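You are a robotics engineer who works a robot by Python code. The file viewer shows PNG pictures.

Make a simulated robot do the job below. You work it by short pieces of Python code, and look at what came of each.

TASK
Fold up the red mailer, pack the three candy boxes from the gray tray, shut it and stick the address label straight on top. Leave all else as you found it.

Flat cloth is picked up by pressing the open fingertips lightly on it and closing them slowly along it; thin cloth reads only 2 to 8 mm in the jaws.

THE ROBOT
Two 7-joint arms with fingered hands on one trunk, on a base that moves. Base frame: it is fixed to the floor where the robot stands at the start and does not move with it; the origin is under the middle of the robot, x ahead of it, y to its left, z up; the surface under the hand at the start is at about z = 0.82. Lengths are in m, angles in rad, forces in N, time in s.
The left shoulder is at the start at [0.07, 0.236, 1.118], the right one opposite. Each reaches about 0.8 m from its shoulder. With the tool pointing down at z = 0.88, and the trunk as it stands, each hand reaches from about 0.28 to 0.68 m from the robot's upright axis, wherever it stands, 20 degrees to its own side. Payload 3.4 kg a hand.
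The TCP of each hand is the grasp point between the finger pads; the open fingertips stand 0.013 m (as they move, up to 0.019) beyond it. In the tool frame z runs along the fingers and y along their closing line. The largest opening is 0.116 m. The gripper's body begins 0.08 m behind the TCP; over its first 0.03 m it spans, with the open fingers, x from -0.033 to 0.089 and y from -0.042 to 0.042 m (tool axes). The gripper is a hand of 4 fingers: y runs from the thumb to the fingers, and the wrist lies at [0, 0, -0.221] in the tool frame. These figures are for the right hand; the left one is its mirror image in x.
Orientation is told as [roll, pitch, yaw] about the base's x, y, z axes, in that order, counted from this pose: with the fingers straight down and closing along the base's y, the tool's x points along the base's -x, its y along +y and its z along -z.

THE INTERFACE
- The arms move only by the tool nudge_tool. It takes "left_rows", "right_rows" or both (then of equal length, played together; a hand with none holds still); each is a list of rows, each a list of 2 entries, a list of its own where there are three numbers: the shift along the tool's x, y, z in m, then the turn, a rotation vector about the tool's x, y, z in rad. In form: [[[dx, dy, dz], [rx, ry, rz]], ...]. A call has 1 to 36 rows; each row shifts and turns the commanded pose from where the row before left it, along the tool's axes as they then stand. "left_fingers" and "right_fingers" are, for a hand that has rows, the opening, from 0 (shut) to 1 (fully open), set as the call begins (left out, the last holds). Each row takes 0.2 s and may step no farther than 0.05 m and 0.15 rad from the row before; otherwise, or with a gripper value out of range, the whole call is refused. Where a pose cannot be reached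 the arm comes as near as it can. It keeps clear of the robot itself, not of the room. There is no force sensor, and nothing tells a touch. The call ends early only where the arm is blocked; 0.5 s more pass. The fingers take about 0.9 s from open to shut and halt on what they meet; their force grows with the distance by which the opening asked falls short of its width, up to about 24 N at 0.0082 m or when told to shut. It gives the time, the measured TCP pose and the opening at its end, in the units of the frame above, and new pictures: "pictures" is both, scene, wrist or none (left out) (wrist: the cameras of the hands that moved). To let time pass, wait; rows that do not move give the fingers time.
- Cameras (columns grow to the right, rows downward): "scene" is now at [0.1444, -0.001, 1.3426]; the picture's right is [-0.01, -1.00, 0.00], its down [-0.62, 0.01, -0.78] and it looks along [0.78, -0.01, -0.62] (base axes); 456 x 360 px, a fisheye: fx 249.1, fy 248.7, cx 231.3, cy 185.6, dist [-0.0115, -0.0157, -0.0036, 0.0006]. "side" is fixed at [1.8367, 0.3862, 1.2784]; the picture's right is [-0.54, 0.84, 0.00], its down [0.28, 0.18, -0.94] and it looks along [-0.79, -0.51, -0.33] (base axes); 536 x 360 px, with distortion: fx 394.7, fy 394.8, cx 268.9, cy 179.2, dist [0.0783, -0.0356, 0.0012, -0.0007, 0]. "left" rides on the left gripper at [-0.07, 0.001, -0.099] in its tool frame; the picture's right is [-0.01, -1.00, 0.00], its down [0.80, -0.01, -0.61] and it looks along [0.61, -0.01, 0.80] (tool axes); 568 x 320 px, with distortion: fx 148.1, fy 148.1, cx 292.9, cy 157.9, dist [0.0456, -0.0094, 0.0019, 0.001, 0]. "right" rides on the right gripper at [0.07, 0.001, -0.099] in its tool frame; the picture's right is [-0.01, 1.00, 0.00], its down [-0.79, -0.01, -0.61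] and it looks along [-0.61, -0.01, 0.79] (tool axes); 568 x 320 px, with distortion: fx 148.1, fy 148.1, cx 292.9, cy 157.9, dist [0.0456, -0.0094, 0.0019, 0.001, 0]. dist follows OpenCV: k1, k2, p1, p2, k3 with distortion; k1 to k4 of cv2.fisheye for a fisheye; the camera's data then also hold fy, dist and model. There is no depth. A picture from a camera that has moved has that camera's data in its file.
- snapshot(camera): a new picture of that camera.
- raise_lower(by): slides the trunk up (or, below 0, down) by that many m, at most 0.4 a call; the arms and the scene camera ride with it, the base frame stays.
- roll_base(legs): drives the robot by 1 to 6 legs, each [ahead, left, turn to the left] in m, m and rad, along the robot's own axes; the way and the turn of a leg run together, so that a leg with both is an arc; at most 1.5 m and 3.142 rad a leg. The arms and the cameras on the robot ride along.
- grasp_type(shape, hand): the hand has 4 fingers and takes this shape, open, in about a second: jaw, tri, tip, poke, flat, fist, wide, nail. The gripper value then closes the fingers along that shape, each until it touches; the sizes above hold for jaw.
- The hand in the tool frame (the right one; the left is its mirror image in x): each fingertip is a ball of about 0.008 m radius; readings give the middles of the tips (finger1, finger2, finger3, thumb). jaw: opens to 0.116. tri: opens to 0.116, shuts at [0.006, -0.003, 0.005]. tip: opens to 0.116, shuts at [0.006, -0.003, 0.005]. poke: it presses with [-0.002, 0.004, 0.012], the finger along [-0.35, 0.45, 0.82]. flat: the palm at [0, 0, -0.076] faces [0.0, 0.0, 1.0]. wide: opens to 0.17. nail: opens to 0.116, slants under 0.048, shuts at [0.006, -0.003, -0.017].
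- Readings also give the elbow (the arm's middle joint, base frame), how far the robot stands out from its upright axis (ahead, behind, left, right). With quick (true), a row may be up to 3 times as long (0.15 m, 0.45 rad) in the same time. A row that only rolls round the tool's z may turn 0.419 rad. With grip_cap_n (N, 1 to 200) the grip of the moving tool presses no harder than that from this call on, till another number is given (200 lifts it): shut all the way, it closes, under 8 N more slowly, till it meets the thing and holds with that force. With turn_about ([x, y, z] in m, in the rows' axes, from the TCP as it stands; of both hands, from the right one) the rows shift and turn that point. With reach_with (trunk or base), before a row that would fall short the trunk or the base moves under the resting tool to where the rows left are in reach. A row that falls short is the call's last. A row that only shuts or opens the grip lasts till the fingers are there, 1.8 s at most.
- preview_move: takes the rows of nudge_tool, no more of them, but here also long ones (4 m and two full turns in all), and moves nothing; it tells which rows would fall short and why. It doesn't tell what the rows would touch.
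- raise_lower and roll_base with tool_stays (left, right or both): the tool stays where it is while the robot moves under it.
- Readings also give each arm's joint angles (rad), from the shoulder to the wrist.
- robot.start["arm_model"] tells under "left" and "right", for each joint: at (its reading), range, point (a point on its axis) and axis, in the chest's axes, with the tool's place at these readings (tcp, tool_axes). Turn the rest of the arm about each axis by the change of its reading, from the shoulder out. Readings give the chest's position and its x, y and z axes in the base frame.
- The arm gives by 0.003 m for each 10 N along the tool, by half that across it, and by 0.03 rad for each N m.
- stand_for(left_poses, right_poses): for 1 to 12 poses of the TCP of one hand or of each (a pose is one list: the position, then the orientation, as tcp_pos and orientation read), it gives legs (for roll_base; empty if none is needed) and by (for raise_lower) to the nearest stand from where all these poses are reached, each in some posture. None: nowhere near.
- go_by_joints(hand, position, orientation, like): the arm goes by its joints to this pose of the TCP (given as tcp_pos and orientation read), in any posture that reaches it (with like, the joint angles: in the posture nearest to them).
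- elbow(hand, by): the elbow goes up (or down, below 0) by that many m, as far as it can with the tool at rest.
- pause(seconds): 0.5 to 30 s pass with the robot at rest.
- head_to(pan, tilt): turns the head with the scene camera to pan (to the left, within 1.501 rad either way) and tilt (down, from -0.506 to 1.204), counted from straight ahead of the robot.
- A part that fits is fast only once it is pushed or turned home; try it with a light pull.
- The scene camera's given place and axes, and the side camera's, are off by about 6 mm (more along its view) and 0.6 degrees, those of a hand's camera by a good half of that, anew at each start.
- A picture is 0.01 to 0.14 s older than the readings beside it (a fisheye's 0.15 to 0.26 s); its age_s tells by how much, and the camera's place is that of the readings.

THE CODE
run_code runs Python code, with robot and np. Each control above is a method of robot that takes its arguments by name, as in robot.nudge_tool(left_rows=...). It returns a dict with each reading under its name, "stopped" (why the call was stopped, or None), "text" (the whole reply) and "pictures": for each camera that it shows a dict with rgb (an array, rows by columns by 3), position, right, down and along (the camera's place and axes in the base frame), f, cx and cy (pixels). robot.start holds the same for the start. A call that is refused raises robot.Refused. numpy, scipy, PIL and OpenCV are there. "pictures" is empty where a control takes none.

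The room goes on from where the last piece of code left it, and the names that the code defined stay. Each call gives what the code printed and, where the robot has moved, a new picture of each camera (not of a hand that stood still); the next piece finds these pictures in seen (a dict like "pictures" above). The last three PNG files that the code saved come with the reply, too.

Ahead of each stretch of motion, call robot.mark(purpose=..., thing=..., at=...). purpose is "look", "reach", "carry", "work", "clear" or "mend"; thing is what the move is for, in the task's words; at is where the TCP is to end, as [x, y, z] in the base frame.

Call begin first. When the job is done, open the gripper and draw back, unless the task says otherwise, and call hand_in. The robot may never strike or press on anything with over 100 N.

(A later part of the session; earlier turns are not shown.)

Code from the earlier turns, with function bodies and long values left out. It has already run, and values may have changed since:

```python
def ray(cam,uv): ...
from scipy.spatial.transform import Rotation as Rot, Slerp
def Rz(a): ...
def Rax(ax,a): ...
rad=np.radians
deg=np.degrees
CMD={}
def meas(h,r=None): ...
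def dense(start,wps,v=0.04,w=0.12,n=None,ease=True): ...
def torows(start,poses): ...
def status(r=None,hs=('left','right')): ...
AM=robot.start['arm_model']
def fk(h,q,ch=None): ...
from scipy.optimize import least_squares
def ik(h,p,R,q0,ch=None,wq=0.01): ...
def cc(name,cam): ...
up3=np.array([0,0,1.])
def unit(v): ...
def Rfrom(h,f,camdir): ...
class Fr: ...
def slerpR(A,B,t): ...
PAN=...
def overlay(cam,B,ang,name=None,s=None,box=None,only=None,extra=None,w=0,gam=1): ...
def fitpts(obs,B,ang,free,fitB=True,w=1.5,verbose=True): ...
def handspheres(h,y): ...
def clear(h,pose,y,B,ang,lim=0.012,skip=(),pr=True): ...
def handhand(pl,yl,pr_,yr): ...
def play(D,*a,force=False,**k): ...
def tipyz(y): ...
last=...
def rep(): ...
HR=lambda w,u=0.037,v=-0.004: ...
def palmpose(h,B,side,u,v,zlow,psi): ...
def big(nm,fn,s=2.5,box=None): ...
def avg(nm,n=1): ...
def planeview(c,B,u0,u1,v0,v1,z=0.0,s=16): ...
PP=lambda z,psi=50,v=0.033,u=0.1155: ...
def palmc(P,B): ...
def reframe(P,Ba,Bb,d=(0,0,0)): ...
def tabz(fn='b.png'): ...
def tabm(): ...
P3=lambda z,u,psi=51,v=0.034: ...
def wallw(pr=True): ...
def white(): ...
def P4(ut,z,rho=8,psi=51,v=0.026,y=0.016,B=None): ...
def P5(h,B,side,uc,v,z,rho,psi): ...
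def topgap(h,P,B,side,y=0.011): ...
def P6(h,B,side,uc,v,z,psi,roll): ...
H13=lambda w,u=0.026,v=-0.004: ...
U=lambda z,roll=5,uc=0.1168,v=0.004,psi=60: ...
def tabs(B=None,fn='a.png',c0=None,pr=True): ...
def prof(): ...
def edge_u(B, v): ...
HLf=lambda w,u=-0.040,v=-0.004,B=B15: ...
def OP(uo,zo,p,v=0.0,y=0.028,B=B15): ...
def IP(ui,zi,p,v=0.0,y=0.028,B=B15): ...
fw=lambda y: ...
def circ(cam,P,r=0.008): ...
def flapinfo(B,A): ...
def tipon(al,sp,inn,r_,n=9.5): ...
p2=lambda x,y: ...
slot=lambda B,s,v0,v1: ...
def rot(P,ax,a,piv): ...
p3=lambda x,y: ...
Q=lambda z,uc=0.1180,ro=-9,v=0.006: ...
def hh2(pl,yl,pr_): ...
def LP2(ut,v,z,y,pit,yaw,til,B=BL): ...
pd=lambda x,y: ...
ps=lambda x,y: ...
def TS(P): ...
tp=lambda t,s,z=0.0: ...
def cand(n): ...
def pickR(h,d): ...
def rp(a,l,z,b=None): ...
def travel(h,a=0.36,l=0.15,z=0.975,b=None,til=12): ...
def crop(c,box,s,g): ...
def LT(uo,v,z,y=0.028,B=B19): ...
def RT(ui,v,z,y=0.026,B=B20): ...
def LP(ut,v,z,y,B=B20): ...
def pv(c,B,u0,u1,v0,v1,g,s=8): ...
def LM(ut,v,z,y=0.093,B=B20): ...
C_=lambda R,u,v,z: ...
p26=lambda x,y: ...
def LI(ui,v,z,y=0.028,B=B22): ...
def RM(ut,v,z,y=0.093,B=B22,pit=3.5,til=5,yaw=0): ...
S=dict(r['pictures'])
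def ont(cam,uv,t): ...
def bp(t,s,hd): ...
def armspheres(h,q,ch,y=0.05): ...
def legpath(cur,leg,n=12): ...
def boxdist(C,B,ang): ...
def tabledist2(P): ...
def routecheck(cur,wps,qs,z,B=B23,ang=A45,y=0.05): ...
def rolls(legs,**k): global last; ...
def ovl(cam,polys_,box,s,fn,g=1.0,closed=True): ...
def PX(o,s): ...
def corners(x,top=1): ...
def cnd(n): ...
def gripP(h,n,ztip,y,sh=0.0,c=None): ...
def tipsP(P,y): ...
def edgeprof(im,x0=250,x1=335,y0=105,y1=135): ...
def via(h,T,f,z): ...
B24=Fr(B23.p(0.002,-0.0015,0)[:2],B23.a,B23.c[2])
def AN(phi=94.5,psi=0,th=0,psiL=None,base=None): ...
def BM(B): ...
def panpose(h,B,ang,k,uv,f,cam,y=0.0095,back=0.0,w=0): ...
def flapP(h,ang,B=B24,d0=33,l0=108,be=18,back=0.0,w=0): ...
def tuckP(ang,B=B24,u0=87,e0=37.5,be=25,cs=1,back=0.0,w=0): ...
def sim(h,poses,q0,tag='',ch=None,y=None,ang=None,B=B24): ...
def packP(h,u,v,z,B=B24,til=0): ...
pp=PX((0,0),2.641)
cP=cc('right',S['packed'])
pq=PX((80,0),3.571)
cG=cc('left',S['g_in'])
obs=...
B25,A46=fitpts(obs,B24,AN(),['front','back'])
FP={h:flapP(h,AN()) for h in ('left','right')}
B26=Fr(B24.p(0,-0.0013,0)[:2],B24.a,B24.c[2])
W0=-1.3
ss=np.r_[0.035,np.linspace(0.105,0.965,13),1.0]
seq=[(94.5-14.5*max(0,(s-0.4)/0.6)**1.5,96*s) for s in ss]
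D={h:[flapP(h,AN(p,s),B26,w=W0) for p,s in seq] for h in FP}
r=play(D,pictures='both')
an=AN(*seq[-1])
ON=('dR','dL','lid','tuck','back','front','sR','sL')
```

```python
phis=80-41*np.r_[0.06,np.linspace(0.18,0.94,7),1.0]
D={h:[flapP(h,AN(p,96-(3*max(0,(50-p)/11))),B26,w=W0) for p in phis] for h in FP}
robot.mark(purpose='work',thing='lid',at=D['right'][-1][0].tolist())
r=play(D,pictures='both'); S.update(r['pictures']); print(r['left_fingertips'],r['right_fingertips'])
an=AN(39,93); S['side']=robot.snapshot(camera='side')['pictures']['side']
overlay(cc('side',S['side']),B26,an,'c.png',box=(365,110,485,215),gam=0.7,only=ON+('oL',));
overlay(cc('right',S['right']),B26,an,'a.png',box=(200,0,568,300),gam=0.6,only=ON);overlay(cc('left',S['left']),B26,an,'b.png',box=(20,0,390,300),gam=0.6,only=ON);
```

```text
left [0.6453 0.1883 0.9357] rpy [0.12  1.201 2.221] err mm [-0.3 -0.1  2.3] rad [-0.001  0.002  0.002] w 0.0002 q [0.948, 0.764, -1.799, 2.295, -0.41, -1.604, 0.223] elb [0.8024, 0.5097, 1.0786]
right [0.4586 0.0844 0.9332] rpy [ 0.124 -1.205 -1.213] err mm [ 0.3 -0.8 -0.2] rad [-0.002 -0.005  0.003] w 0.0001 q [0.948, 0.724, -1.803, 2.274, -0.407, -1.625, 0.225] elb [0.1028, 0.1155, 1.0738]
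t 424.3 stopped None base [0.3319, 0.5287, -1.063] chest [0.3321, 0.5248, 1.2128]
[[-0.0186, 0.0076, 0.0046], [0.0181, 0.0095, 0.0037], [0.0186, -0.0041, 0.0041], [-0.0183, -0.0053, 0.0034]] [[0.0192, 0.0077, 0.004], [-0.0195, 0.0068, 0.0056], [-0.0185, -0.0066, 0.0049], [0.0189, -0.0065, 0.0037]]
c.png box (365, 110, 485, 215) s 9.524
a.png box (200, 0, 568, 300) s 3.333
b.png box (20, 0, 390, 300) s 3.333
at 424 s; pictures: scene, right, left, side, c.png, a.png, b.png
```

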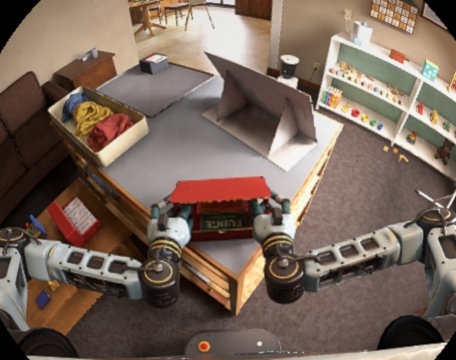

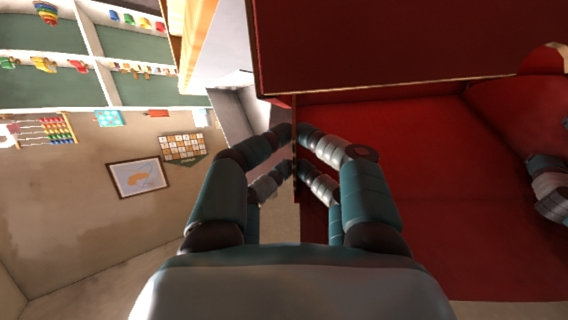

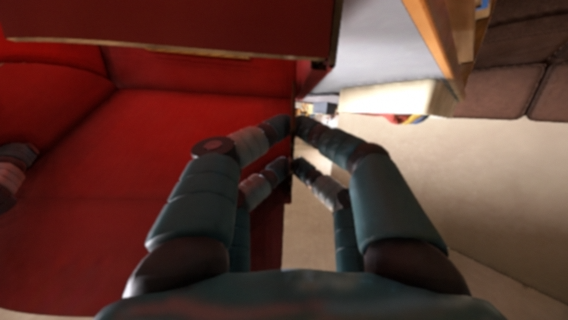

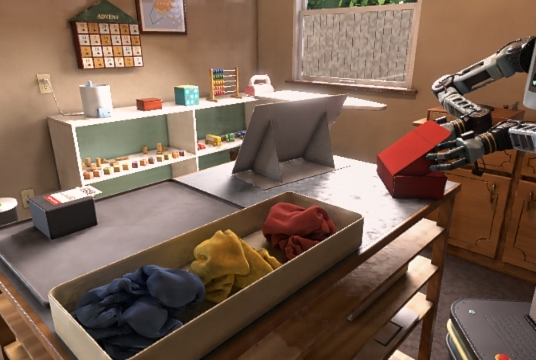

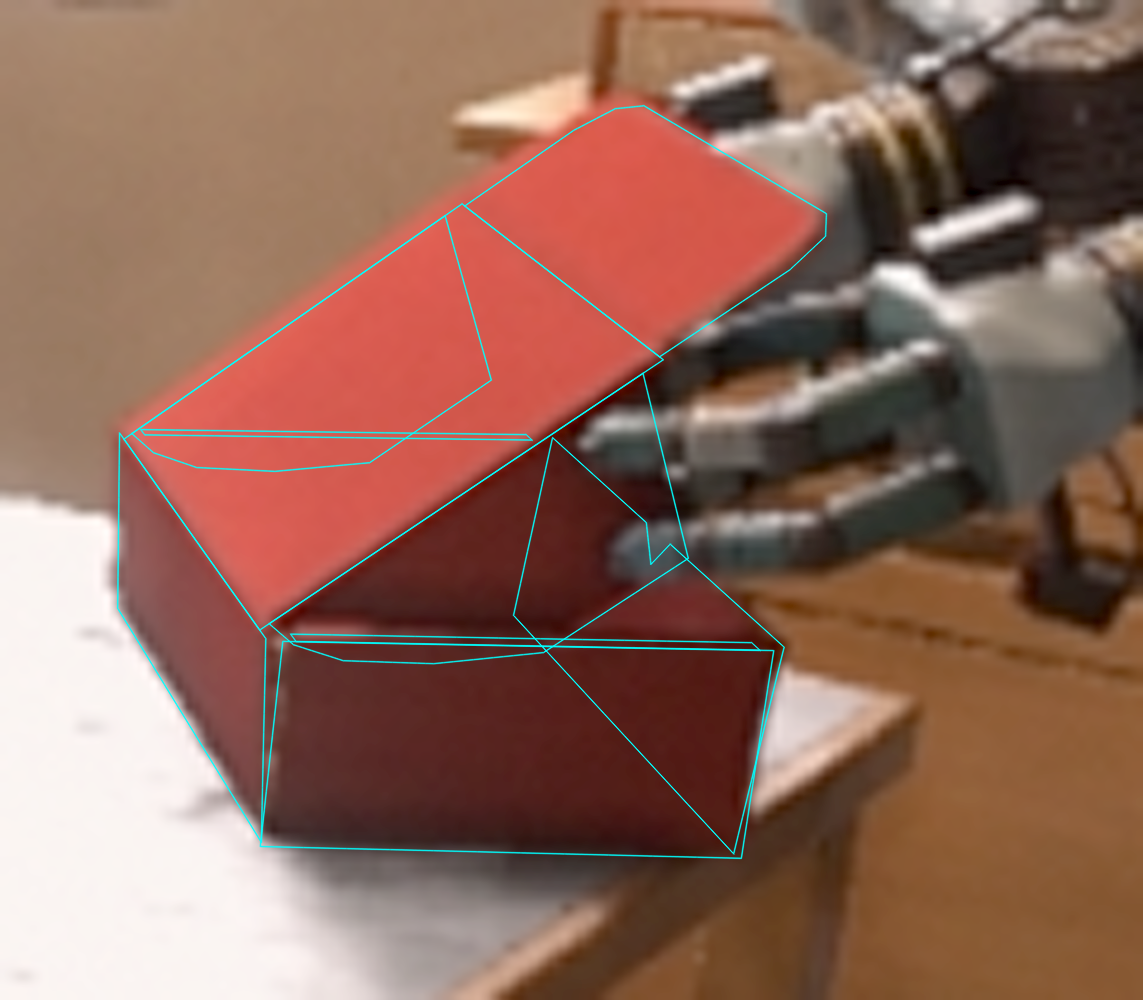

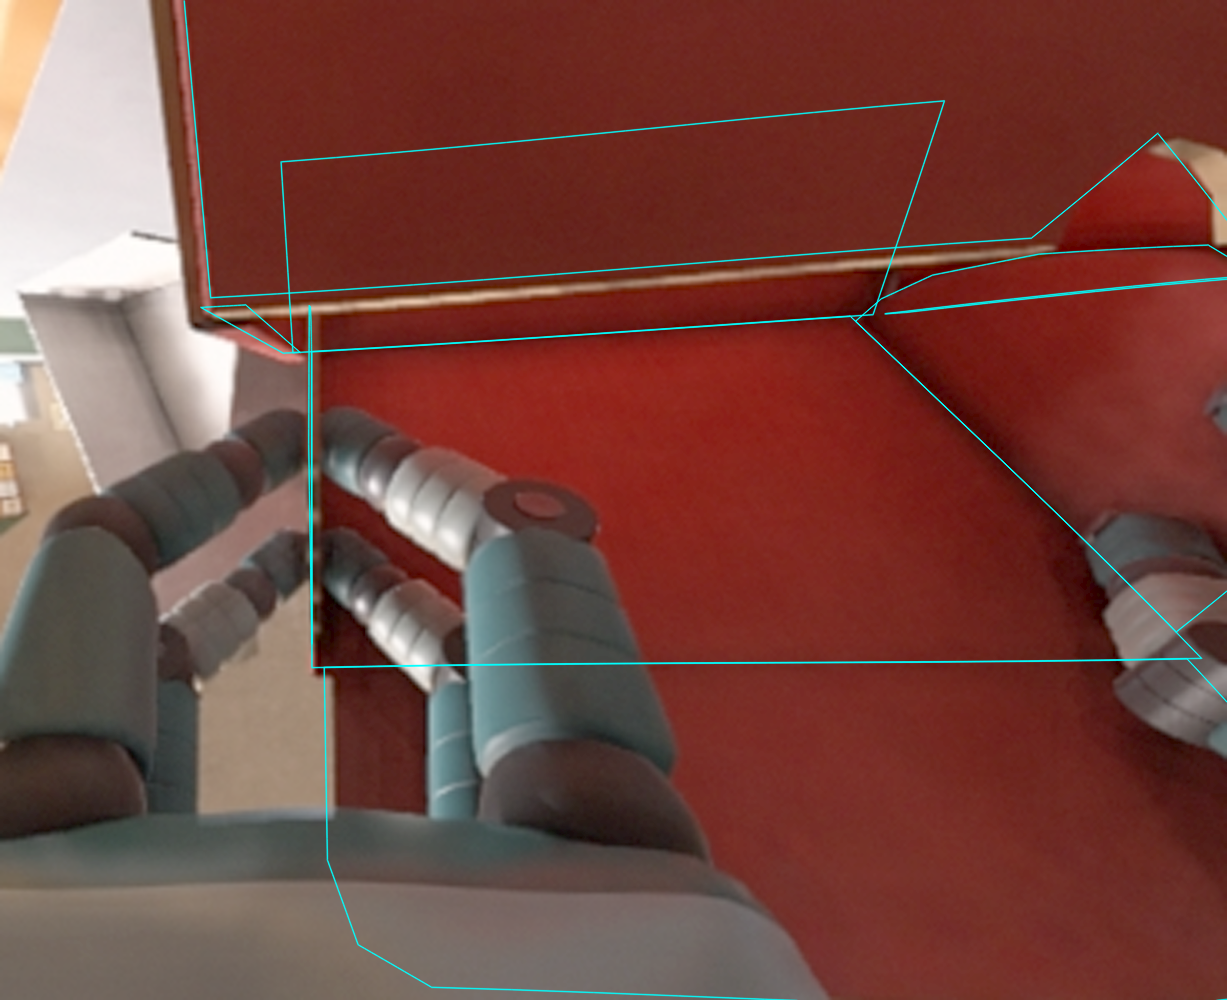

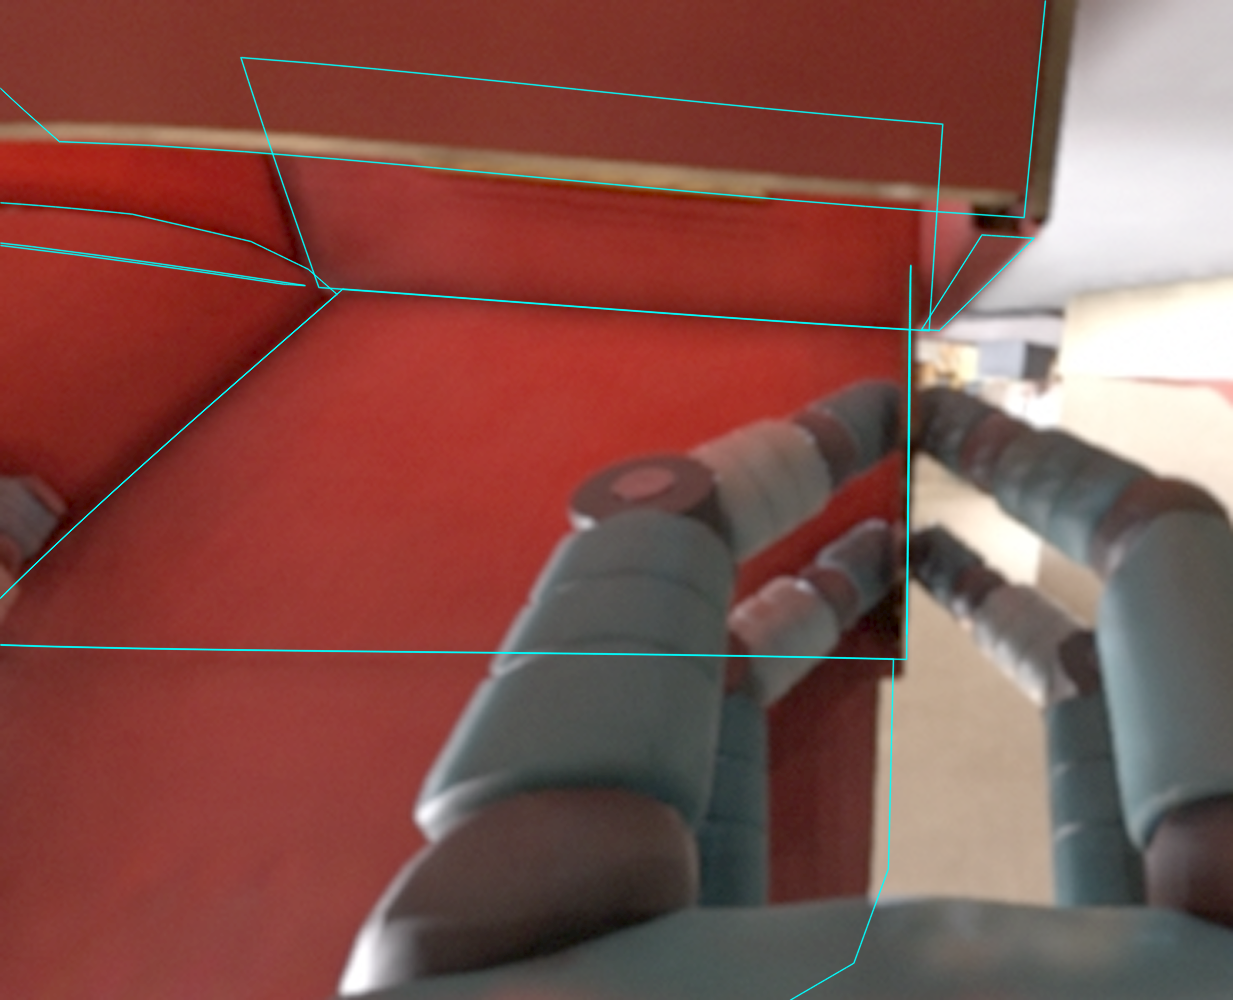

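```python
S['cap_R']=S['right']; S['cap_L']=S['left']; S['cap_side']=S['side']; S['cap_scene']=S['scene']
c=cc('right',S['right']); p,R=meas('right'); p3=PX((200,0),3.333)
def intool(c,px,x,p,R):
    d=R.T@ray(c,px)[0]; o=R.T@(c['position']-p); return o+d*(x-o[0])/d[0]
for px in [(283,436),(233,466),(88,535),(348,434),(388,468),(535,520)]: print(px,(intool(c,p3(*px),0.019,p,R)*1000).round(1))
print([(s[0],np.round(np.array(s[1])*1000,1).tolist(),round(s[2]*1000,1)) for s in handspheres('right',0.0075)[:9]])
for be,u0,e0 in ((25,88,40),(30,87,41),(35,86,42)):
    for th in (55,60,65,70):
        a=AN(41,88,th); P=tuckP(a,B26,u0,e0,be); o=clear('right',P,0.0085,B26,a,0.03,skip=('tuck',),pr=False)
        print(be,th,{k:min([v for (kk,n_),v in o.items() if kk==k]+[30]) for k in ('dR','lid','front','sR','table')})
```

```text
(283, 436) [19.  -4.8  2.4]
(233, 466) [ 19.  -14.8 -11.6]
(88, 535) [ 19.  -37.1 -35.4]
(348, 434) [19.  10.7  3.2]
(388, 468) [ 19.   18.3 -12.7]
(535, 520) [ 19.   42.4 -31.3]
[('tipc+', [19.0, 7.5, 3.0], 8.0), ('distc+', [19.0, 12.2, -2.9], np.float64(8.4)), ('distc+', [19.0, 16.6, -8.4], np.float64(8.7)), ('distc+', [19.0, 21.0, -13.9], np.float64(9.1)), ('distc+', [19.0, 25.4, -19.5], np.float64(9.4)), ('distc+', [19.0, 29.8, -25.0], np.float64(9.8)), ('distc+', [19.0, 34.2, -30.6], np.float64(10.1)), ('distc+', [19.0, 38.7, -36.1], np.float64(10.5)), ('proxc+', [19.0, 37.1, -43.7], 12.0)]
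25 55 {'dR': 7.1, 'lid': 14.8, 'front': 26.3, 'sR': 30, 'table': 30}
25 60 {'dR': 4.0, 'lid': 14.8, 'front': 19.6, 'sR': 22.9, 'table': 30}
25 65 {'dR': 0.9, 'lid': 14.8, 'front': 13.8, 'sR': 16.2, 'table': 30}
25 70 {'dR': -2.2, 'lid': 14.8, 'front': 8.9, 'sR': 10.1, 'table': 30}
30 55 {'dR': 9.5, 'lid': 16.5, 'front': 26.9, 'sR': 30, 'table': 30}
30 60 {'dR': 6.3, 'lid': 16.5, 'front': 19.7, 'sR': 23.7, 'table': 30}
30 65 {'dR': 2.9, 'lid': 16.5, 'front': 13.1, 'sR': 16.4, 'table': 30}
30 70 {'dR': -0.4, 'lid': 16.5, 'front': 6.6, 'sR': 9.6, 'table': 30}
35 55 {'dR': 12.0, 'lid': 18.3, 'front': 27.6, 'sR': 30, 'table': 30}
35 60 {'dR': 8.5, 'lid': 18.3, 'front': 20.0, 'sR': 25.0, 'table': 30}
35 65 {'dR': 4.9, 'lid': 18.3, 'front': 12.8, 'sR': 17.4, 'table': 30}
35 70 {'dR': 1.3, 'lid': 18.3, 'front': 5.8, 'sR': 10.1, 'table': 30}
at 424 s; pictures: none, as the robot has not moved
```

```python
TK=dict(u0=86.5,e0=41.5,be=32)
qR=np.array(last['right_joint angles']); qL=np.array(last['left_joint angles'])
a0=AN(39,90)
Pb=flapP('right',AN(39,93),B26,back=0.05,w=W0)
Pb2=(Pb[0]+B26.u*0.06-up3*0.005,Rz(rad(25))@Pb[1])
q1=sim('right',dense(CMD['right'],[Pb,Pb2]),qR,'back',B=B26)
def jpath(h,qa,qb,y,ang,B,n=12):
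    out=[]
    for f in np.linspace(0,1,n+1):
        q=qa*(1-f)+qb*f; p,R,pts=fk(h,q); o=clear(h,(p,R),y,B,ang,0.08,pr=False); k=min(o,key=o.get) if o else None
        print('   ',round(f,2),B.inv(p).round(3),'z',(BM(B).T@R[:,2]).round(2),k,o.get(k),handhand(CMD['left'],0.01,(p,R),y)[0] if h=='right' else '')
for cs,seed in ((1,[0.6,0.8,-1.5,2.0,-0.3,0.4,2.0]),(-1,[0.6,0.8,-1.5,2.0,-0.3,0.4,-1.2])):
    Ph=tuckP(a0,B26,cs=cs,back=0.055,**TK)
    qh,e,er=ik('right',Ph[0],Ph[1],np.array(seed)); print('cs',cs,qh.round(2),e,er,B26.inv(fk('right',qh)[2][3]).round(2))
    path=[tuckP(a0,B26,cs=cs,**TK)]+[tuckP(AN(39+2*t/62,88,t),B26,cs=cs,**TK) for t in np.linspace(0,62,9)]
    qq=sim('right',path[:1],qh,'in',B=B26); qq=sim('right',path,qq,'roll',B=B26)
    jpath('right',q1,qh,0.022,a0,B26)
```

```text
back right q [ 1.28  1.38 -2.21  2.51 -0.73 -0.85  0.32] maxstep 0.31 worst 0.0110 elb [ 0.51 -0.34  0.35] wr [ 0.25 -0.27  0.2 ] card 0.266
cs 1 [ 0.81  1.61 -1.26  2.38 -0.41  0.27  2.17] 4.73399710886616e-06 5.12584950070225e-05 [ 0.52 -0.39  0.38]
in right q [ 1.18  1.38 -1.66  2.31 -0.82  0.13  2.57] maxstep 0.4 worst 0.0000 elb [ 0.5  -0.34  0.35] wr [ 0.28 -0.16  0.26] card 0.234
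roll right q [-0.33  0.58 -0.24  1.97 -0.69  0.69  0.85] maxstep 0.49 worst 0.0000 elb [ 0.39 -0.46  0.16] wr [ 0.28 -0.18  0.1 ] card 0.267
    0.0 [ 0.166 -0.077  0.122] z [-0.38  0.85 -0.36] ('oR', 'tipc+') 39.7 0.187
    0.08 [ 0.16  -0.074  0.124] z [-0.43  0.83 -0.36] ('tuck', 'tipb+') 38.5 0.183
    0.17 [ 0.154 -0.071  0.127] z [-0.47  0.8  -0.37] ('tuck', 'distb+') 32.1 0.177
    0.25 [ 0.149 -0.069  0.131] z [-0.52  0.77 -0.37] ('tuck', 'distb+') 26.9 0.172
    0.33 [ 0.145 -0.068  0.135] z [-0.56  0.74 -0.37] ('tuck', 'tipb+') 24.0 0.168
    0.42 [ 0.142 -0.068  0.141] z [-0.6   0.71 -0.37] ('tuck', 'tipb+') 22.5 0.166
    0.5 [ 0.139 -0.068  0.147] z [-0.64  0.67 -0.37] ('tuck', 'distc+') 20.5 0.165
    0.58 [ 0.137 -0.069  0.154] z [-0.68  0.64 -0.36] ('tuck', 'tipc+') 13.1 0.165
    0.67 [ 0.136 -0.071  0.162] z [-0.72  0.6  -0.36] ('tuck', 'tipc+') 8.3 0.168
    0.75 [ 0.135 -0.074  0.171] z [-0.75  0.55 -0.35] ('tuck', 'tipc+') 9.0 0.171
    0.83 [ 0.135 -0.078  0.18 ] z [-0.79  0.51 -0.35] ('tuck', 'tipc+') 15.0 0.176
    0.92 [ 0.135 -0.083  0.19 ] z [-0.82  0.46 -0.34] ('tuck', 'tipc+') 24.4 0.179
    1.0 [ 0.136 -0.088  0.2  ] z [-0.85  0.41 -0.33] ('tuck', 'tipc-') 35.1 0.181
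cs -1 [ 0.8   1.61 -1.26  2.38 -0.41  0.27 -0.97] 5.10396661841871e-06 5.911596208393274e-05 [ 0.52 -0.39  0.38]
in right q [ 1.18  1.38 -1.66  2.31 -0.82  0.13 -0.57] maxstep 0.41 worst 0.0000 elb [ 0.5  -0.34  0.35] wr [ 0.28 -0.16  0.26] card 0.233
roll right q [-0.33  0.58 -0.24  1.97 -0.69  0.69 -2.29] maxstep 0.49 worst 0.0000 elb [ 0.39 -0.46  0.16] wr [ 0.28 -0.18  0.1 ] card 0.247
    0.0 [ 0.166 -0.077  0.122] z [-0.38  0.85 -0.36] ('oR', 'tipc+') 39.7 0.187
    0.08 [ 0.16  -0.074  0.124] z [-0.43  0.83 -0.36] ('oR', 'tipc+') 37.2 0.183
    0.17 [ 0.154 -0.071  0.127] z [-0.47  0.8  -0.37] ('tuck', 'tipb+') 36.1 0.178
    0.25 [ 0.149 -0.069  0.13 ] z [-0.52  0.77 -0.37] ('tuck', 'tipb+') 32.5 0.173
    0.33 [ 0.145 -0.068  0.135] z [-0.56  0.74 -0.37] ('tuck', 'tipb+') 29.7 0.169
    0.42 [ 0.142 -0.068  0.141] z [-0.6   0.71 -0.37] ('tuck', 'tipb+') 27.3 0.166
    0.5 [ 0.139 -0.068  0.147] z [-0.64  0.67 -0.37] ('tuck', 'tipb+') 25.3 0.165
    0.58 [ 0.137 -0.069  0.154] z [-0.68  0.64 -0.36] ('tuck', 'tipb-') 21.7 0.165
    0.67 [ 0.136 -0.071  0.162] z [-0.72  0.6  -0.36] ('tuck', 'tipb-') 19.0 0.166
    0.75 [ 0.135 -0.074  0.171] z [-0.75  0.55 -0.35] ('tuck', 'tipb-') 18.6 0.168
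    0.83 [ 0.135 -0.078  0.18 ] z [-0.79  0.51 -0.35] ('tuck', 'tipb-') 22.0 0.172
    0.92 [ 0.135 -0.083  0.19 ] z [-0.82  0.46 -0.34] ('tuck', 'tipb-') 26.7 0.177
    1.0 [ 0.136 -0.088  0.2  ] z [-0.85  0.41 -0.33] ('tuck', 'tipb+') 35.1 0.181
at 424 s; pictures: none, as the robot has not moved
```

```python
Pb=flapP('right',AN(39,93),B26,back=0.045,w=W0)
Pb2=(Pb[0]+B26.u*0.055,Rz(rad(8))@Pb[1])
q1=sim('right',dense(CMD['right'],[Pb,Pb2]),qR,'back',B=B26)
for p in dense(CMD['right'],[Pb,Pb2],n=8): clear('right',p,0.018,B26,a0,0.012,skip=())
cs=-1
Ph=tuckP(a0,B26,cs=cs,back=0.06,**TK)
for seed in ([0.2,0.9,-0.6,2.3,-0.8,0.6,-1.0],[0.0,0.6,-0.3,2.3,-0.8,0.9,-1.0]):
    qh,e,er=ik('right',Ph[0],Ph[1],np.array(seed)); print(qh.round(2),e,er,B26.inv(fk('right',qh)[2][3]).round(2))
    qq=sim('right',[tuckP(a0,B26,cs=cs,**TK)],qh,'in',B=B26)
    qq=sim('right',[tuckP(AN(39+2*t/62,88,t),B26,cs=cs,**TK) for t in np.linspace(0,62,9)],qq,'roll',B=B26)
    jpath('right',q1,qh,0.02,a0,B26)
```

```text
back right q [ 1.03  1.1  -1.97  2.51 -0.56 -1.39  0.26] maxstep 0.22 worst 0.0046 elb [ 0.47 -0.29  0.3 ] wr [ 0.18 -0.28  0.2 ] card 0.265
   right lid: tipb+ 8, distb+ 9 | tuck: distb+ 11 | dR: tipc- 4, tipb- 6, distc- 8, distb- 10
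   right dR: tipc- 9, tipb- 10
   right 
   right 
   right 
   right 
   right 
   right 
[-0.53  1.16  0.21  2.39 -1.2   0.58 -0.34] 1.3919168677077243e-05 9.437291448848905e-05 [ 0.49 -0.44  0.28]
in right q [-0.1   0.95 -0.23  2.31 -1.61  0.65 -0.07] maxstep 0.44 worst 0.0000 elb [ 0.46 -0.4   0.22] wr [ 0.28 -0.16  0.26] card 0.233
roll right q [-0.38  0.27 -0.04  1.97 -1.09  0.92 -2.04] maxstep 0.29 worst 0.0000 elb [ 0.31 -0.48  0.13] wr [ 0.28 -0.18  0.1 ] card 0.247
    0.0 [ 0.16  -0.071  0.123] z [-0.11  0.93 -0.35] ('tuck', 'distb+') 34.0 0.166
    0.08 [ 0.127 -0.061  0.143] z [-0.24  0.93 -0.28] ('tuck', 'tipb+') 0.6 0.141
    0.17 [ 0.101 -0.053  0.167] z [-0.36  0.91 -0.21] ('tuck', 'distb+') -10.5 0.124
    0.25 [ 0.083 -0.048  0.191] z [-0.45  0.88 -0.12] ('tuck', 'tipc+') -8.3 0.113
    0.33 [ 0.072 -0.045  0.213] z [-0.54  0.84 -0.05] ('tuck', 'distc+') -9.0 0.111
    0.42 [ 0.066 -0.045  0.232] z [-0.61  0.79  0.01] ('tuck', 'distc+') 4.6 0.115
    0.5 [ 0.065 -0.047  0.246] z [-0.67  0.74  0.05] ('tuck', 'distc+') 13.8 0.122
    0.58 [ 0.067 -0.051  0.253] z [-0.73  0.68  0.06] ('tuck', 'distc+') 17.1 0.13
    0.67 [ 0.074 -0.056  0.254] z [-0.78  0.63  0.04] ('tuck', 'distc+') 15.6 0.137
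    0.75 [ 0.084 -0.063  0.249] z [-0.82  0.57 -0.01] ('tuck', 'distc+') 10.6 0.145
    0.83 [ 0.097 -0.071  0.237] z [-0.85  0.52 -0.09] ('tuck', 'distc+') 6.7 0.155
    0.92 [ 0.116 -0.08   0.221] z [-0.86  0.46 -0.2 ] ('tuck', 'tipc+') 11.5 0.165
    1.0 [ 0.14  -0.09   0.202] z [-0.85  0.41 -0.33] ('tuck', 'tipb+') 38.4 0.186
[-0.44  0.93  0.19  2.39 -1.39  0.78 -0.24] 6.155966317105175e-06 7.578561665618879e-05 [ 0.46 -0.45  0.23]
in right q [-0.15  0.8  -0.15  2.31 -1.68  0.79 -0.09] maxstep 0.34 worst 0.0000 elb [ 0.44 -0.41  0.19] wr [ 0.28 -0.16  0.26] card 0.233
roll right q [-0.38  0.22 -0.01  1.97 -1.14  0.95 -2.01] maxstep 0.28 worst 0.0000 elb [ 0.3  -0.48  0.13] wr [ 0.28 -0.18  0.1 ] card 0.247
    0.0 [ 0.16  -0.071  0.123] z [-0.11  0.93 -0.35] ('tuck', 'distb+') 34.0 0.166
    0.08 [ 0.115 -0.061  0.15 ] z [-0.28  0.92 -0.26] ('tuck', 'tipb+') -4.1 0.132
    0.17 [ 0.078 -0.057  0.181] z [-0.42  0.89 -0.16] ('tuck', 'tipc-') -2.1 0.105
    0.25 [ 0.052 -0.056  0.213] z [-0.54  0.84 -0.05] ('tuck', 'distc+') -7.2 0.09
    0.33 [ 0.034 -0.058  0.243] z [-0.63  0.78  0.05] ('tuck', 'proxc-') 15.6 0.089
    0.42 [ 0.025 -0.061  0.267] z [-0.7   0.71  0.12] ('tuck', 'cam') 25.5 0.096
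    0.5 [ 0.023 -0.066  0.284] z [-0.75  0.63  0.17] ('tuck', 'cam') 14.5 0.105
    0.58 [ 0.027 -0.071  0.292] z [-0.8   0.57  0.18] ('tuck', 'cam') 12.6 0.114
    0.67 [ 0.036 -0.075  0.29 ] z [-0.85  0.51  0.15] ('tuck', 'cam') 23.0 0.123
    0.75 [ 0.051 -0.078  0.279] z [-0.88  0.47  0.08] ('tuck', 'distc+') 39.5 0.133
    0.83 [ 0.073 -0.08   0.259] z [-0.9   0.44 -0.03] ('tuck', 'distc+') 22.3 0.143
    0.92 [ 0.102 -0.084  0.232] z [-0.89  0.43 -0.17] ('tuck', 'tipc+') 7.3 0.156
    1.0 [ 0.14  -0.09   0.202] z [-0.85  0.41 -0.33] ('tuck', 'tipb+') 38.4 0.186
at 424 s; pictures: none, as the robot has not moved
```

```python
def ike(h,p,R,q0,ze,ch=None):
    lo,hi=np.array(AM[h]['range']).T; q0=np.clip(q0,lo+1e-3,hi-1e-3)
    def f(q):
        a,A,pts=fk(h,q,ch); return np.r_[(a-p)*10,Rot.from_matrix(A@R.T).as_rotvec()*2,(pts[3][2]-ze)*1.0,(q-q0)*0.003]
    s=least_squares(f,q0,bounds=(lo,hi)); return s.x,np.linalg.norm(s.fun[:3])/10
Pb=flapP('right',AN(39,93),B26,back=0.04,w=W0)
Pb2=(Pb[0]+B26.u*0.05,Rz(rad(12))@Pb[1])
q1=sim('right',dense(CMD['right'],[Pb,Pb2]),qR,'back',B=B26)
Ph=tuckP(a0,B26,cs=1,back=0.055,**TK)
def pinP(v=-20,zz=0.0,tau=35,y=0.0125,B=B26,u=120):
    f=-B.u*np.cos(rad(tau))-up3*np.sin(rad(tau)); R=Rfrom('right',f,-B.v); upv=-B.u*np.sin(rad(tau))+up3*np.cos(rad(tau))
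    return (B.p(u/1000,v/1000,(68.4+8+zz)/1000)-upv*y-R[:,2]*tipyz(y),R)
for dz in (0,-0.1,-0.16):
    z0=fk('right',q1)[2][3][2]; q2,e=ike('right',Pb2[0],Pb2[1],q1,z0+dz); print('dz',dz,q2.round(2),round(e,4),B26.inv(fk('right',q2)[2][3]).round(2))
    Rm=slerpR(Pb2[1],Ph[1],0.5); mid=(B26.p(0.175,-0.085,0.16),Rm)
    path=dense(Pb2,[mid,Ph],w=0.12); q=q2
    for i in range(0,len(path),4):
        q=sim('right',path[i:i+4],q,' tr%d'%i,B=B26)
    print([min(list(clear('right',p,0.02,B26,a0,0.04,pr=False).values())+[40]) for p in path])
    qq=sim('right',dense(Ph,[tuckP(a0,B26,cs=1,**TK)]),q,' in',B=B26)
    qq=sim('right',[tuckP(AN(39+2*t/62,88,t),B26,cs=1,**TK) for t in np.linspace(0,62,9)],qq,' roll',B=B26)
    qq=sim('right',dense(tuckP(AN(41,88,62),B26,cs=1,**TK),[tuckP(AN(41,88,62),B26,cs=1,back=0.05,**TK),pinP(zz=15),pinP()]),qq,' pin',B=B26)
clear('right',pinP(),0.0125,B26,AN(41,88,62),0.02)
```

```text
back right q [ 1.03  1.15 -1.96  2.51 -0.57 -1.27  0.24] maxstep 0.23 worst 0.0014 elb [ 0.48 -0.3   0.31] wr [ 0.2  -0.27  0.2 ] card 0.262
dz 0 [ 1.03  1.15 -1.96  2.51 -0.57 -1.27  0.24] 0.0011 [ 0.48 -0.3   0.31]
 tr0 right q [ 1.76  1.26 -2.57  2.51 -0.45 -0.89  0.75] maxstep 0.28 worst 0.0312 elb [ 0.5  -0.31  0.38] wr [ 0.25 -0.24  0.22] card 0.254
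 tr4 right q [ 2.05  1.64 -2.57  2.51  0.51 -0.4   0.17] maxstep 0.32 worst 0.0333 elb [ 0.52 -0.4   0.36] wr [ 0.29 -0.21  0.27] card 0.249
 tr8 right q [ 2.17  1.79 -2.56  2.51  1.3  -0.44 -0.2 ] maxstep 0.28 worst 0.0191 elb [ 0.51 -0.43  0.34] wr [ 0.31 -0.21  0.29] card 0.251
 tr12 right q [ 2.16  1.71 -2.57  2.42  2.08 -0.34 -0.52] maxstep 0.23 worst 0.0000 elb [ 0.51 -0.41  0.35] wr [ 0.32 -0.19  0.28] card 0.239
 tr16 right q [ 2.13  1.64 -2.57  2.38  2.5  -0.3  -0.77] maxstep 0.27 worst 0.0000 elb [ 0.52 -0.4   0.36] wr [ 0.32 -0.18  0.27] card 0.236
[31.1, 31.8, 34.6, 38.6, 40, 40, 40, 40, 40, 40, 40, 40, 39.1, 36.9, 35.1, 34.0, 33.8, 34.1]
 in right q [ 1.52  1.36 -2.01  2.31  2.86 -0.09 -1.08] maxstep 0.36 worst 0.0000 elb [ 0.5  -0.33  0.37] wr [ 0.28 -0.16  0.26] card 0.234
 roll right q [-0.28  0.71 -0.34  1.97  2.67 -0.62 -2.45] maxstep 0.6 worst 0.0000 elb [ 0.41 -0.44  0.17] wr [ 0.28 -0.18  0.1 ] card 0.267
 pin right q [ 0.61  0.92 -0.9   1.63  1.98 -1.05 -1.34] maxstep 0.21 worst 0.0000 elb [ 0.45 -0.29  0.25] wr [ 0.31 -0.02  0.19] card 0.168
dz -0.1 [-0.31  0.92 -0.62  2.51 -0.59 -0.92 -0.35] 0.0011 [ 0.45 -0.44  0.21]
 tr0 right q [-0.52  0.79 -0.17  2.51  0.09 -0.69 -0.58] maxstep 0.24 worst 0.0311 elb [ 0.43 -0.48  0.2 ] wr [ 0.25 -0.24  0.22] card 0.254
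 tr4 right q [-0.9   1.46  0.39  2.51  0.57 -0.42  0.1 ] maxstep 0.34 worst 0.0333 elb [ 0.51 -0.41  0.35] wr [ 0.29 -0.21  0.27] card 0.249
 tr8 right q [-1.15  1.39  0.75  2.51  1.29 -0.38 -0.16] maxstep 0.29 worst 0.0191 elb [ 0.51 -0.43  0.35] wr [ 0.31 -0.21  0.29] card 0.251
 tr12 right q [-1.01  1.44  0.61  2.42  2.09 -0.34 -0.53] maxstep 0.21 worst 0.0000 elb [ 0.51 -0.41  0.35] wr [ 0.32 -0.19  0.28] card 0.239
 tr16 right q [-0.88  1.48  0.45  2.38  2.44 -0.31 -0.72] maxstep 0.22 worst 0.0000 elb [ 0.52 -0.4   0.36] wr [ 0.32 -0.18  0.27] card 0.236
[31.1, 31.8, 34.6, 38.6, 40, 40, 40, 40, 40, 40, 40, 40, 39.1, 36.9, 35.1, 34.0, 33.8, 34.1]
 in right q [-1.15  1.83  0.69  2.35  2.86 -0.06 -0.98] maxstep 0.42 worst 0.0141 elb [ 0.5  -0.32  0.4 ] wr [ 0.27 -0.16  0.28] card 0.234
 roll right q [-1.15  2.57  0.08  2.16  1.63  1.31 -0.55] maxstep 1.35 worst 0.0460 elb [ 0.39 -0.19  0.45] wr [ 0.29 -0.18  0.16] card 0.273
 pin right q [-1.15  2.57  0.28  1.68  0.62  0.73  0.69] maxstep 0.23 worst 0.0440 elb [ 0.38 -0.18  0.46] wr [ 0.31 -0.03  0.2 ] card 0.173
dz -0.16 [-0.68  0.22 -0.25  2.51 -0.23 -0.62 -1.28] 0.0011 [ 0.3  -0.56  0.16]
 tr0 right q [-0.58  0.38 -0.06  2.51  0.33 -0.78 -1.14] maxstep 0.17 worst 0.0311 elb [ 0.34 -0.52  0.16] wr [ 0.25 -0.24  0.22] card 0.254
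 tr4 right q [-0.54  1.02  0.13  2.51  0.88 -0.71 -0.49] maxstep 0.17 worst 0.0333 elb [ 0.48 -0.46  0.25] wr [ 0.29 -0.21  0.27] card 0.249
 tr8 right q [-0.9   1.32  0.51  2.51  1.3  -0.47 -0.22] maxstep 0.18 worst 0.0191 elb [ 0.51 -0.44  0.33] wr [ 0.31 -0.21  0.29] card 0.251
 tr12 right q [-0.72  1.33  0.35  2.42  1.92 -0.43 -0.41] maxstep 0.17 worst 0.0000 elb [ 0.51 -0.42  0.33] wr [ 0.32 -0.19  0.28] card 0.239
 tr16 right q [-0.56  1.31  0.18  2.38  2.09 -0.44 -0.43] maxstep 0.12 worst 0.0000 elb [ 0.51 -0.42  0.32] wr [ 0.32 -0.18  0.27] card 0.236
[31.1, 31.8, 34.6, 38.6, 40, 40, 40, 40, 40, 40, 40, 40, 39.1, 36.9, 35.1, 34.0, 33.8, 34.1]
 in right q [-0.02  1.09 -0.35  2.31  1.61 -0.51 -0.07] maxstep 0.36 worst 0.0000 elb [ 0.48 -0.38  0.25] wr [ 0.28 -0.16  0.26] card 0.234
 roll right q [-0.38  0.31 -0.07  1.97  2.09 -0.88 -2.06] maxstep 0.3 worst 0.0000 elb [ 0.32 -0.48  0.13] wr [ 0.28 -0.18  0.1 ] card 0.267
 pin right q [ 0.36  0.71 -0.47  1.63  1.68 -1.3  -1.27] maxstep 0.14 worst 0.0000 elb [ 0.41 -0.31  0.19] wr [ 0.31 -0.02  0.19] card 0.168
   right lid: distb+ 17 | eBR: tipb- 11, tipb+ 15, distb- 18 | eFR: tipc+ 4, tipc- 9, tipb- 10, distc+ 11 | dR: tipb+ 2, distc+ 3, distb+ 4, tipc+ 4 | oR: tipc+ 0, tipb+ 0, tipb- 6, tipc- 6 | sR: tipc+ 0, tipb+ 0, distb+ 7, distc+ 7 | iR: tipc+ 3, tipb+ 3, distb+ 10, distc+ 10
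at 424 s; pictures: none, as the robot has not moved
```

```python
def Rtool(az,el,camdir):
    f=np.cos(rad(el))*(B26.v*np.cos(rad(az))-B26.u*np.sin(rad(az)))+up3*np.sin(rad(el)); return f
Pb=flapP('right',AN(39,93),B26,back=0.036,w=W0)
Pb2=(Pb[0]+B26.u*0.055+B26.v*0.005,Rz(rad(4))@Pb[1])
Ph=tuckP(a0,B26,cs=1,back=0.055,**TK)
def sw(h,q): pts=fk(h,q)[2]; return np.linalg.norm(pts[5]-pts[1])
def trans(dz,w1,w2,pit):
    q1=qR
    for p,R in dense(CMD['right'],[Pb,Pb2]): q1,_,_=ik('right',p,R,q1)
    z0=fk('right',q1)[2][3][2]; q,e=ike('right',Pb2[0],Pb2[1],q1,z0+dz); print('dz',dz,q.round(2),round(e,4),B26.inv(fk('right',q)[2][3]).round(2))
    def tilt(R,a): ax=unit(np.cross(up3,R[:,2])); return Rax(ax,rad(a))@R
    path=dense(Pb2,[(B26.p(*w1),tilt(slerpR(Pb2[1],Ph[1],0.3),pit)),(B26.p(*w2),tilt(slerpR(Pb2[1],Ph[1],0.7),pit)),Ph],w=0.13)
    Q=[]
    for p,R in path:
        q,e,er=ik('right',p,R,q); Q.append(np.r_[q,e,sw('right',q),B26.inv(fk('right',q)[2][3])[2]])
    print(np.array(Q)[::2].round(2)); print(len(path),[min(list(clear('right',p,0.02,B26,a0,0.04,pr=False).values())+[40]) for p in path])
    return path,q
path,q=trans(0,(0.19,-0.02,0.11),(0.18,-0.03,0.14),12)
path,q=trans(-0.12,(0.19,-0.02,0.12),(0.18,-0.04,0.155),5)
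```

```text
dz 0 [ 0.99  1.04 -1.89  2.48 -0.5  -1.46  0.24] 0.0 [ 0.46 -0.28  0.29]
[[ 1.01  1.08 -1.87  2.48 -0.42 -1.4   0.26  0.    0.24  0.3 ]
 [ 1.1   1.19 -1.77  2.46 -0.07 -1.16  0.31  0.    0.25  0.32]
 [ 1.19  1.27 -1.7   2.4   0.31 -0.96  0.26  0.    0.26  0.34]
 [ 1.25  1.32 -1.66  2.35  0.63 -0.8   0.21  0.    0.28  0.35]
 [ 1.28  1.37 -1.63  2.31  0.95 -0.67  0.15  0.    0.29  0.36]
 [ 1.3   1.42 -1.61  2.27  1.29 -0.59  0.05  0.    0.3   0.37]
 [ 1.27  1.49 -1.61  2.27  1.68 -0.44 -0.18  0.    0.3   0.37]
 [ 1.22  1.56 -1.62  2.32  2.18 -0.33 -0.52  0.    0.28  0.37]
 [ 1.23  1.61 -1.69  2.38  2.67 -0.28 -0.92  0.    0.27  0.38]]
17 [23.1, 22.8, 27.9, 32.3, 34.0, 34.7, 35.6, 38.1, 40, 40, 38.8, 37.0, 35.8, 30.9, 27.8, 30.1, 34.1]
dz -0.12 [-0.34  0.7  -0.59  2.48 -0.66 -1.01 -0.47] 0.0 [ 0.4  -0.46  0.17]
[[-0.32  0.71 -0.55  2.49 -0.53 -1.01 -0.47  0.    0.24  0.17]
 [-0.22  0.78 -0.4   2.47 -0.07 -1.03 -0.45  0.    0.25  0.18]
 [-0.15  0.83 -0.27  2.42  0.34 -1.05 -0.43  0.    0.26  0.19]
 [-0.15  0.85 -0.15  2.39  0.66 -1.04 -0.4   0.    0.27  0.2 ]
 [-0.16  0.84 -0.04  2.36  0.95 -1.06 -0.36  0.    0.27  0.2 ]
 [-0.18  0.8   0.06  2.33  1.2  -1.09 -0.33  0.    0.28  0.19]
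 [-0.24  0.73  0.14  2.33  1.39 -1.1  -0.3   0.    0.28  0.18]
 [-0.31  0.64  0.19  2.37  1.53 -1.08 -0.22  0.    0.27  0.17]]
16 [21.7, 22.1, 30.9, 35.6, 36.6, 37.9, 40, 40, 40, 40, 40, 39.8, 34.6, 32.0, 31.7, 34.1]
at 424 s; pictures: none, as the robot has not moved
```

```python
P0=CMD['right']
robot.mark(purpose='reach',thing='tuck',at=tuckP(a0,B26,cs=1,**TK)[0].tolist())
DR=[P0]+dense(P0,[Pb,Pb2],v=0.025)
print(len(DR),[min(list(clear('right',p,0.018,B26,a0,0.04,pr=False).values())+[40]) for p in DR])
r=play({'right':DR},rf=fw(0.018),pictures='both'); S.update(r['pictures']); status(r,('left',))
S['side']=robot.snapshot(camera='side')['pictures']['side']; S['left']=robot.snapshot(camera='left')['pictures']['left']
overlay(cc('side',S['side']),B26,an,'c.png',box=(365,110,485,215),gam=0.7,only=ON+('oL',));
overlay(cc('right',S['right']),B26,a0,'a.png',box=(250,0,568,320),gam=0.6,only=ON);overlay(cc('scene',S['scene']),B26,a0,'b.png',gam=0.6,only=ON);
```

```text
6 [4.5, 3.7, 15.3, 17.0, 21.0, 25.8]
right [0.3974 0.0828 0.9445] rpy [ 0.13  -1.198 -1.154] err mm [ 0.5 -1.2 -1.8] rad [ 0.006 -0.004 -0.002] w 0.0195 q [0.981, 1.037, -1.901, 2.471, -0.511, -1.463, 0.255] elb [0.0299, 0.1312, 1.1119]
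t 427.5 stopped None base [0.3319, 0.5287, -1.063] chest [0.3309, 0.5239, 1.2127]
left [0.6435 0.1877 0.9331] rpy [0.116 1.204 2.218] err mm [-2.1 -0.7 -0.3] rad [-0.003 -0.001  0.003] w 0.0002 q [0.946, 0.761, -1.801, 2.288, -0.414, -1.602, 0.225] elb [0.7985, 0.5107, 1.0778]
t 427.5 stopped None base [0.3319, 0.5287, -1.063] chest [0.3309, 0.5239, 1.2127]
c.png box (365, 110, 485, 215) s 9.524
a.png box (250, 0, 568, 320) s 3.125
b.png box (151, 161, 285, 256) s 10.526
at 427 s; pictures: scene, right, side, c.png, a.png, b.png
```

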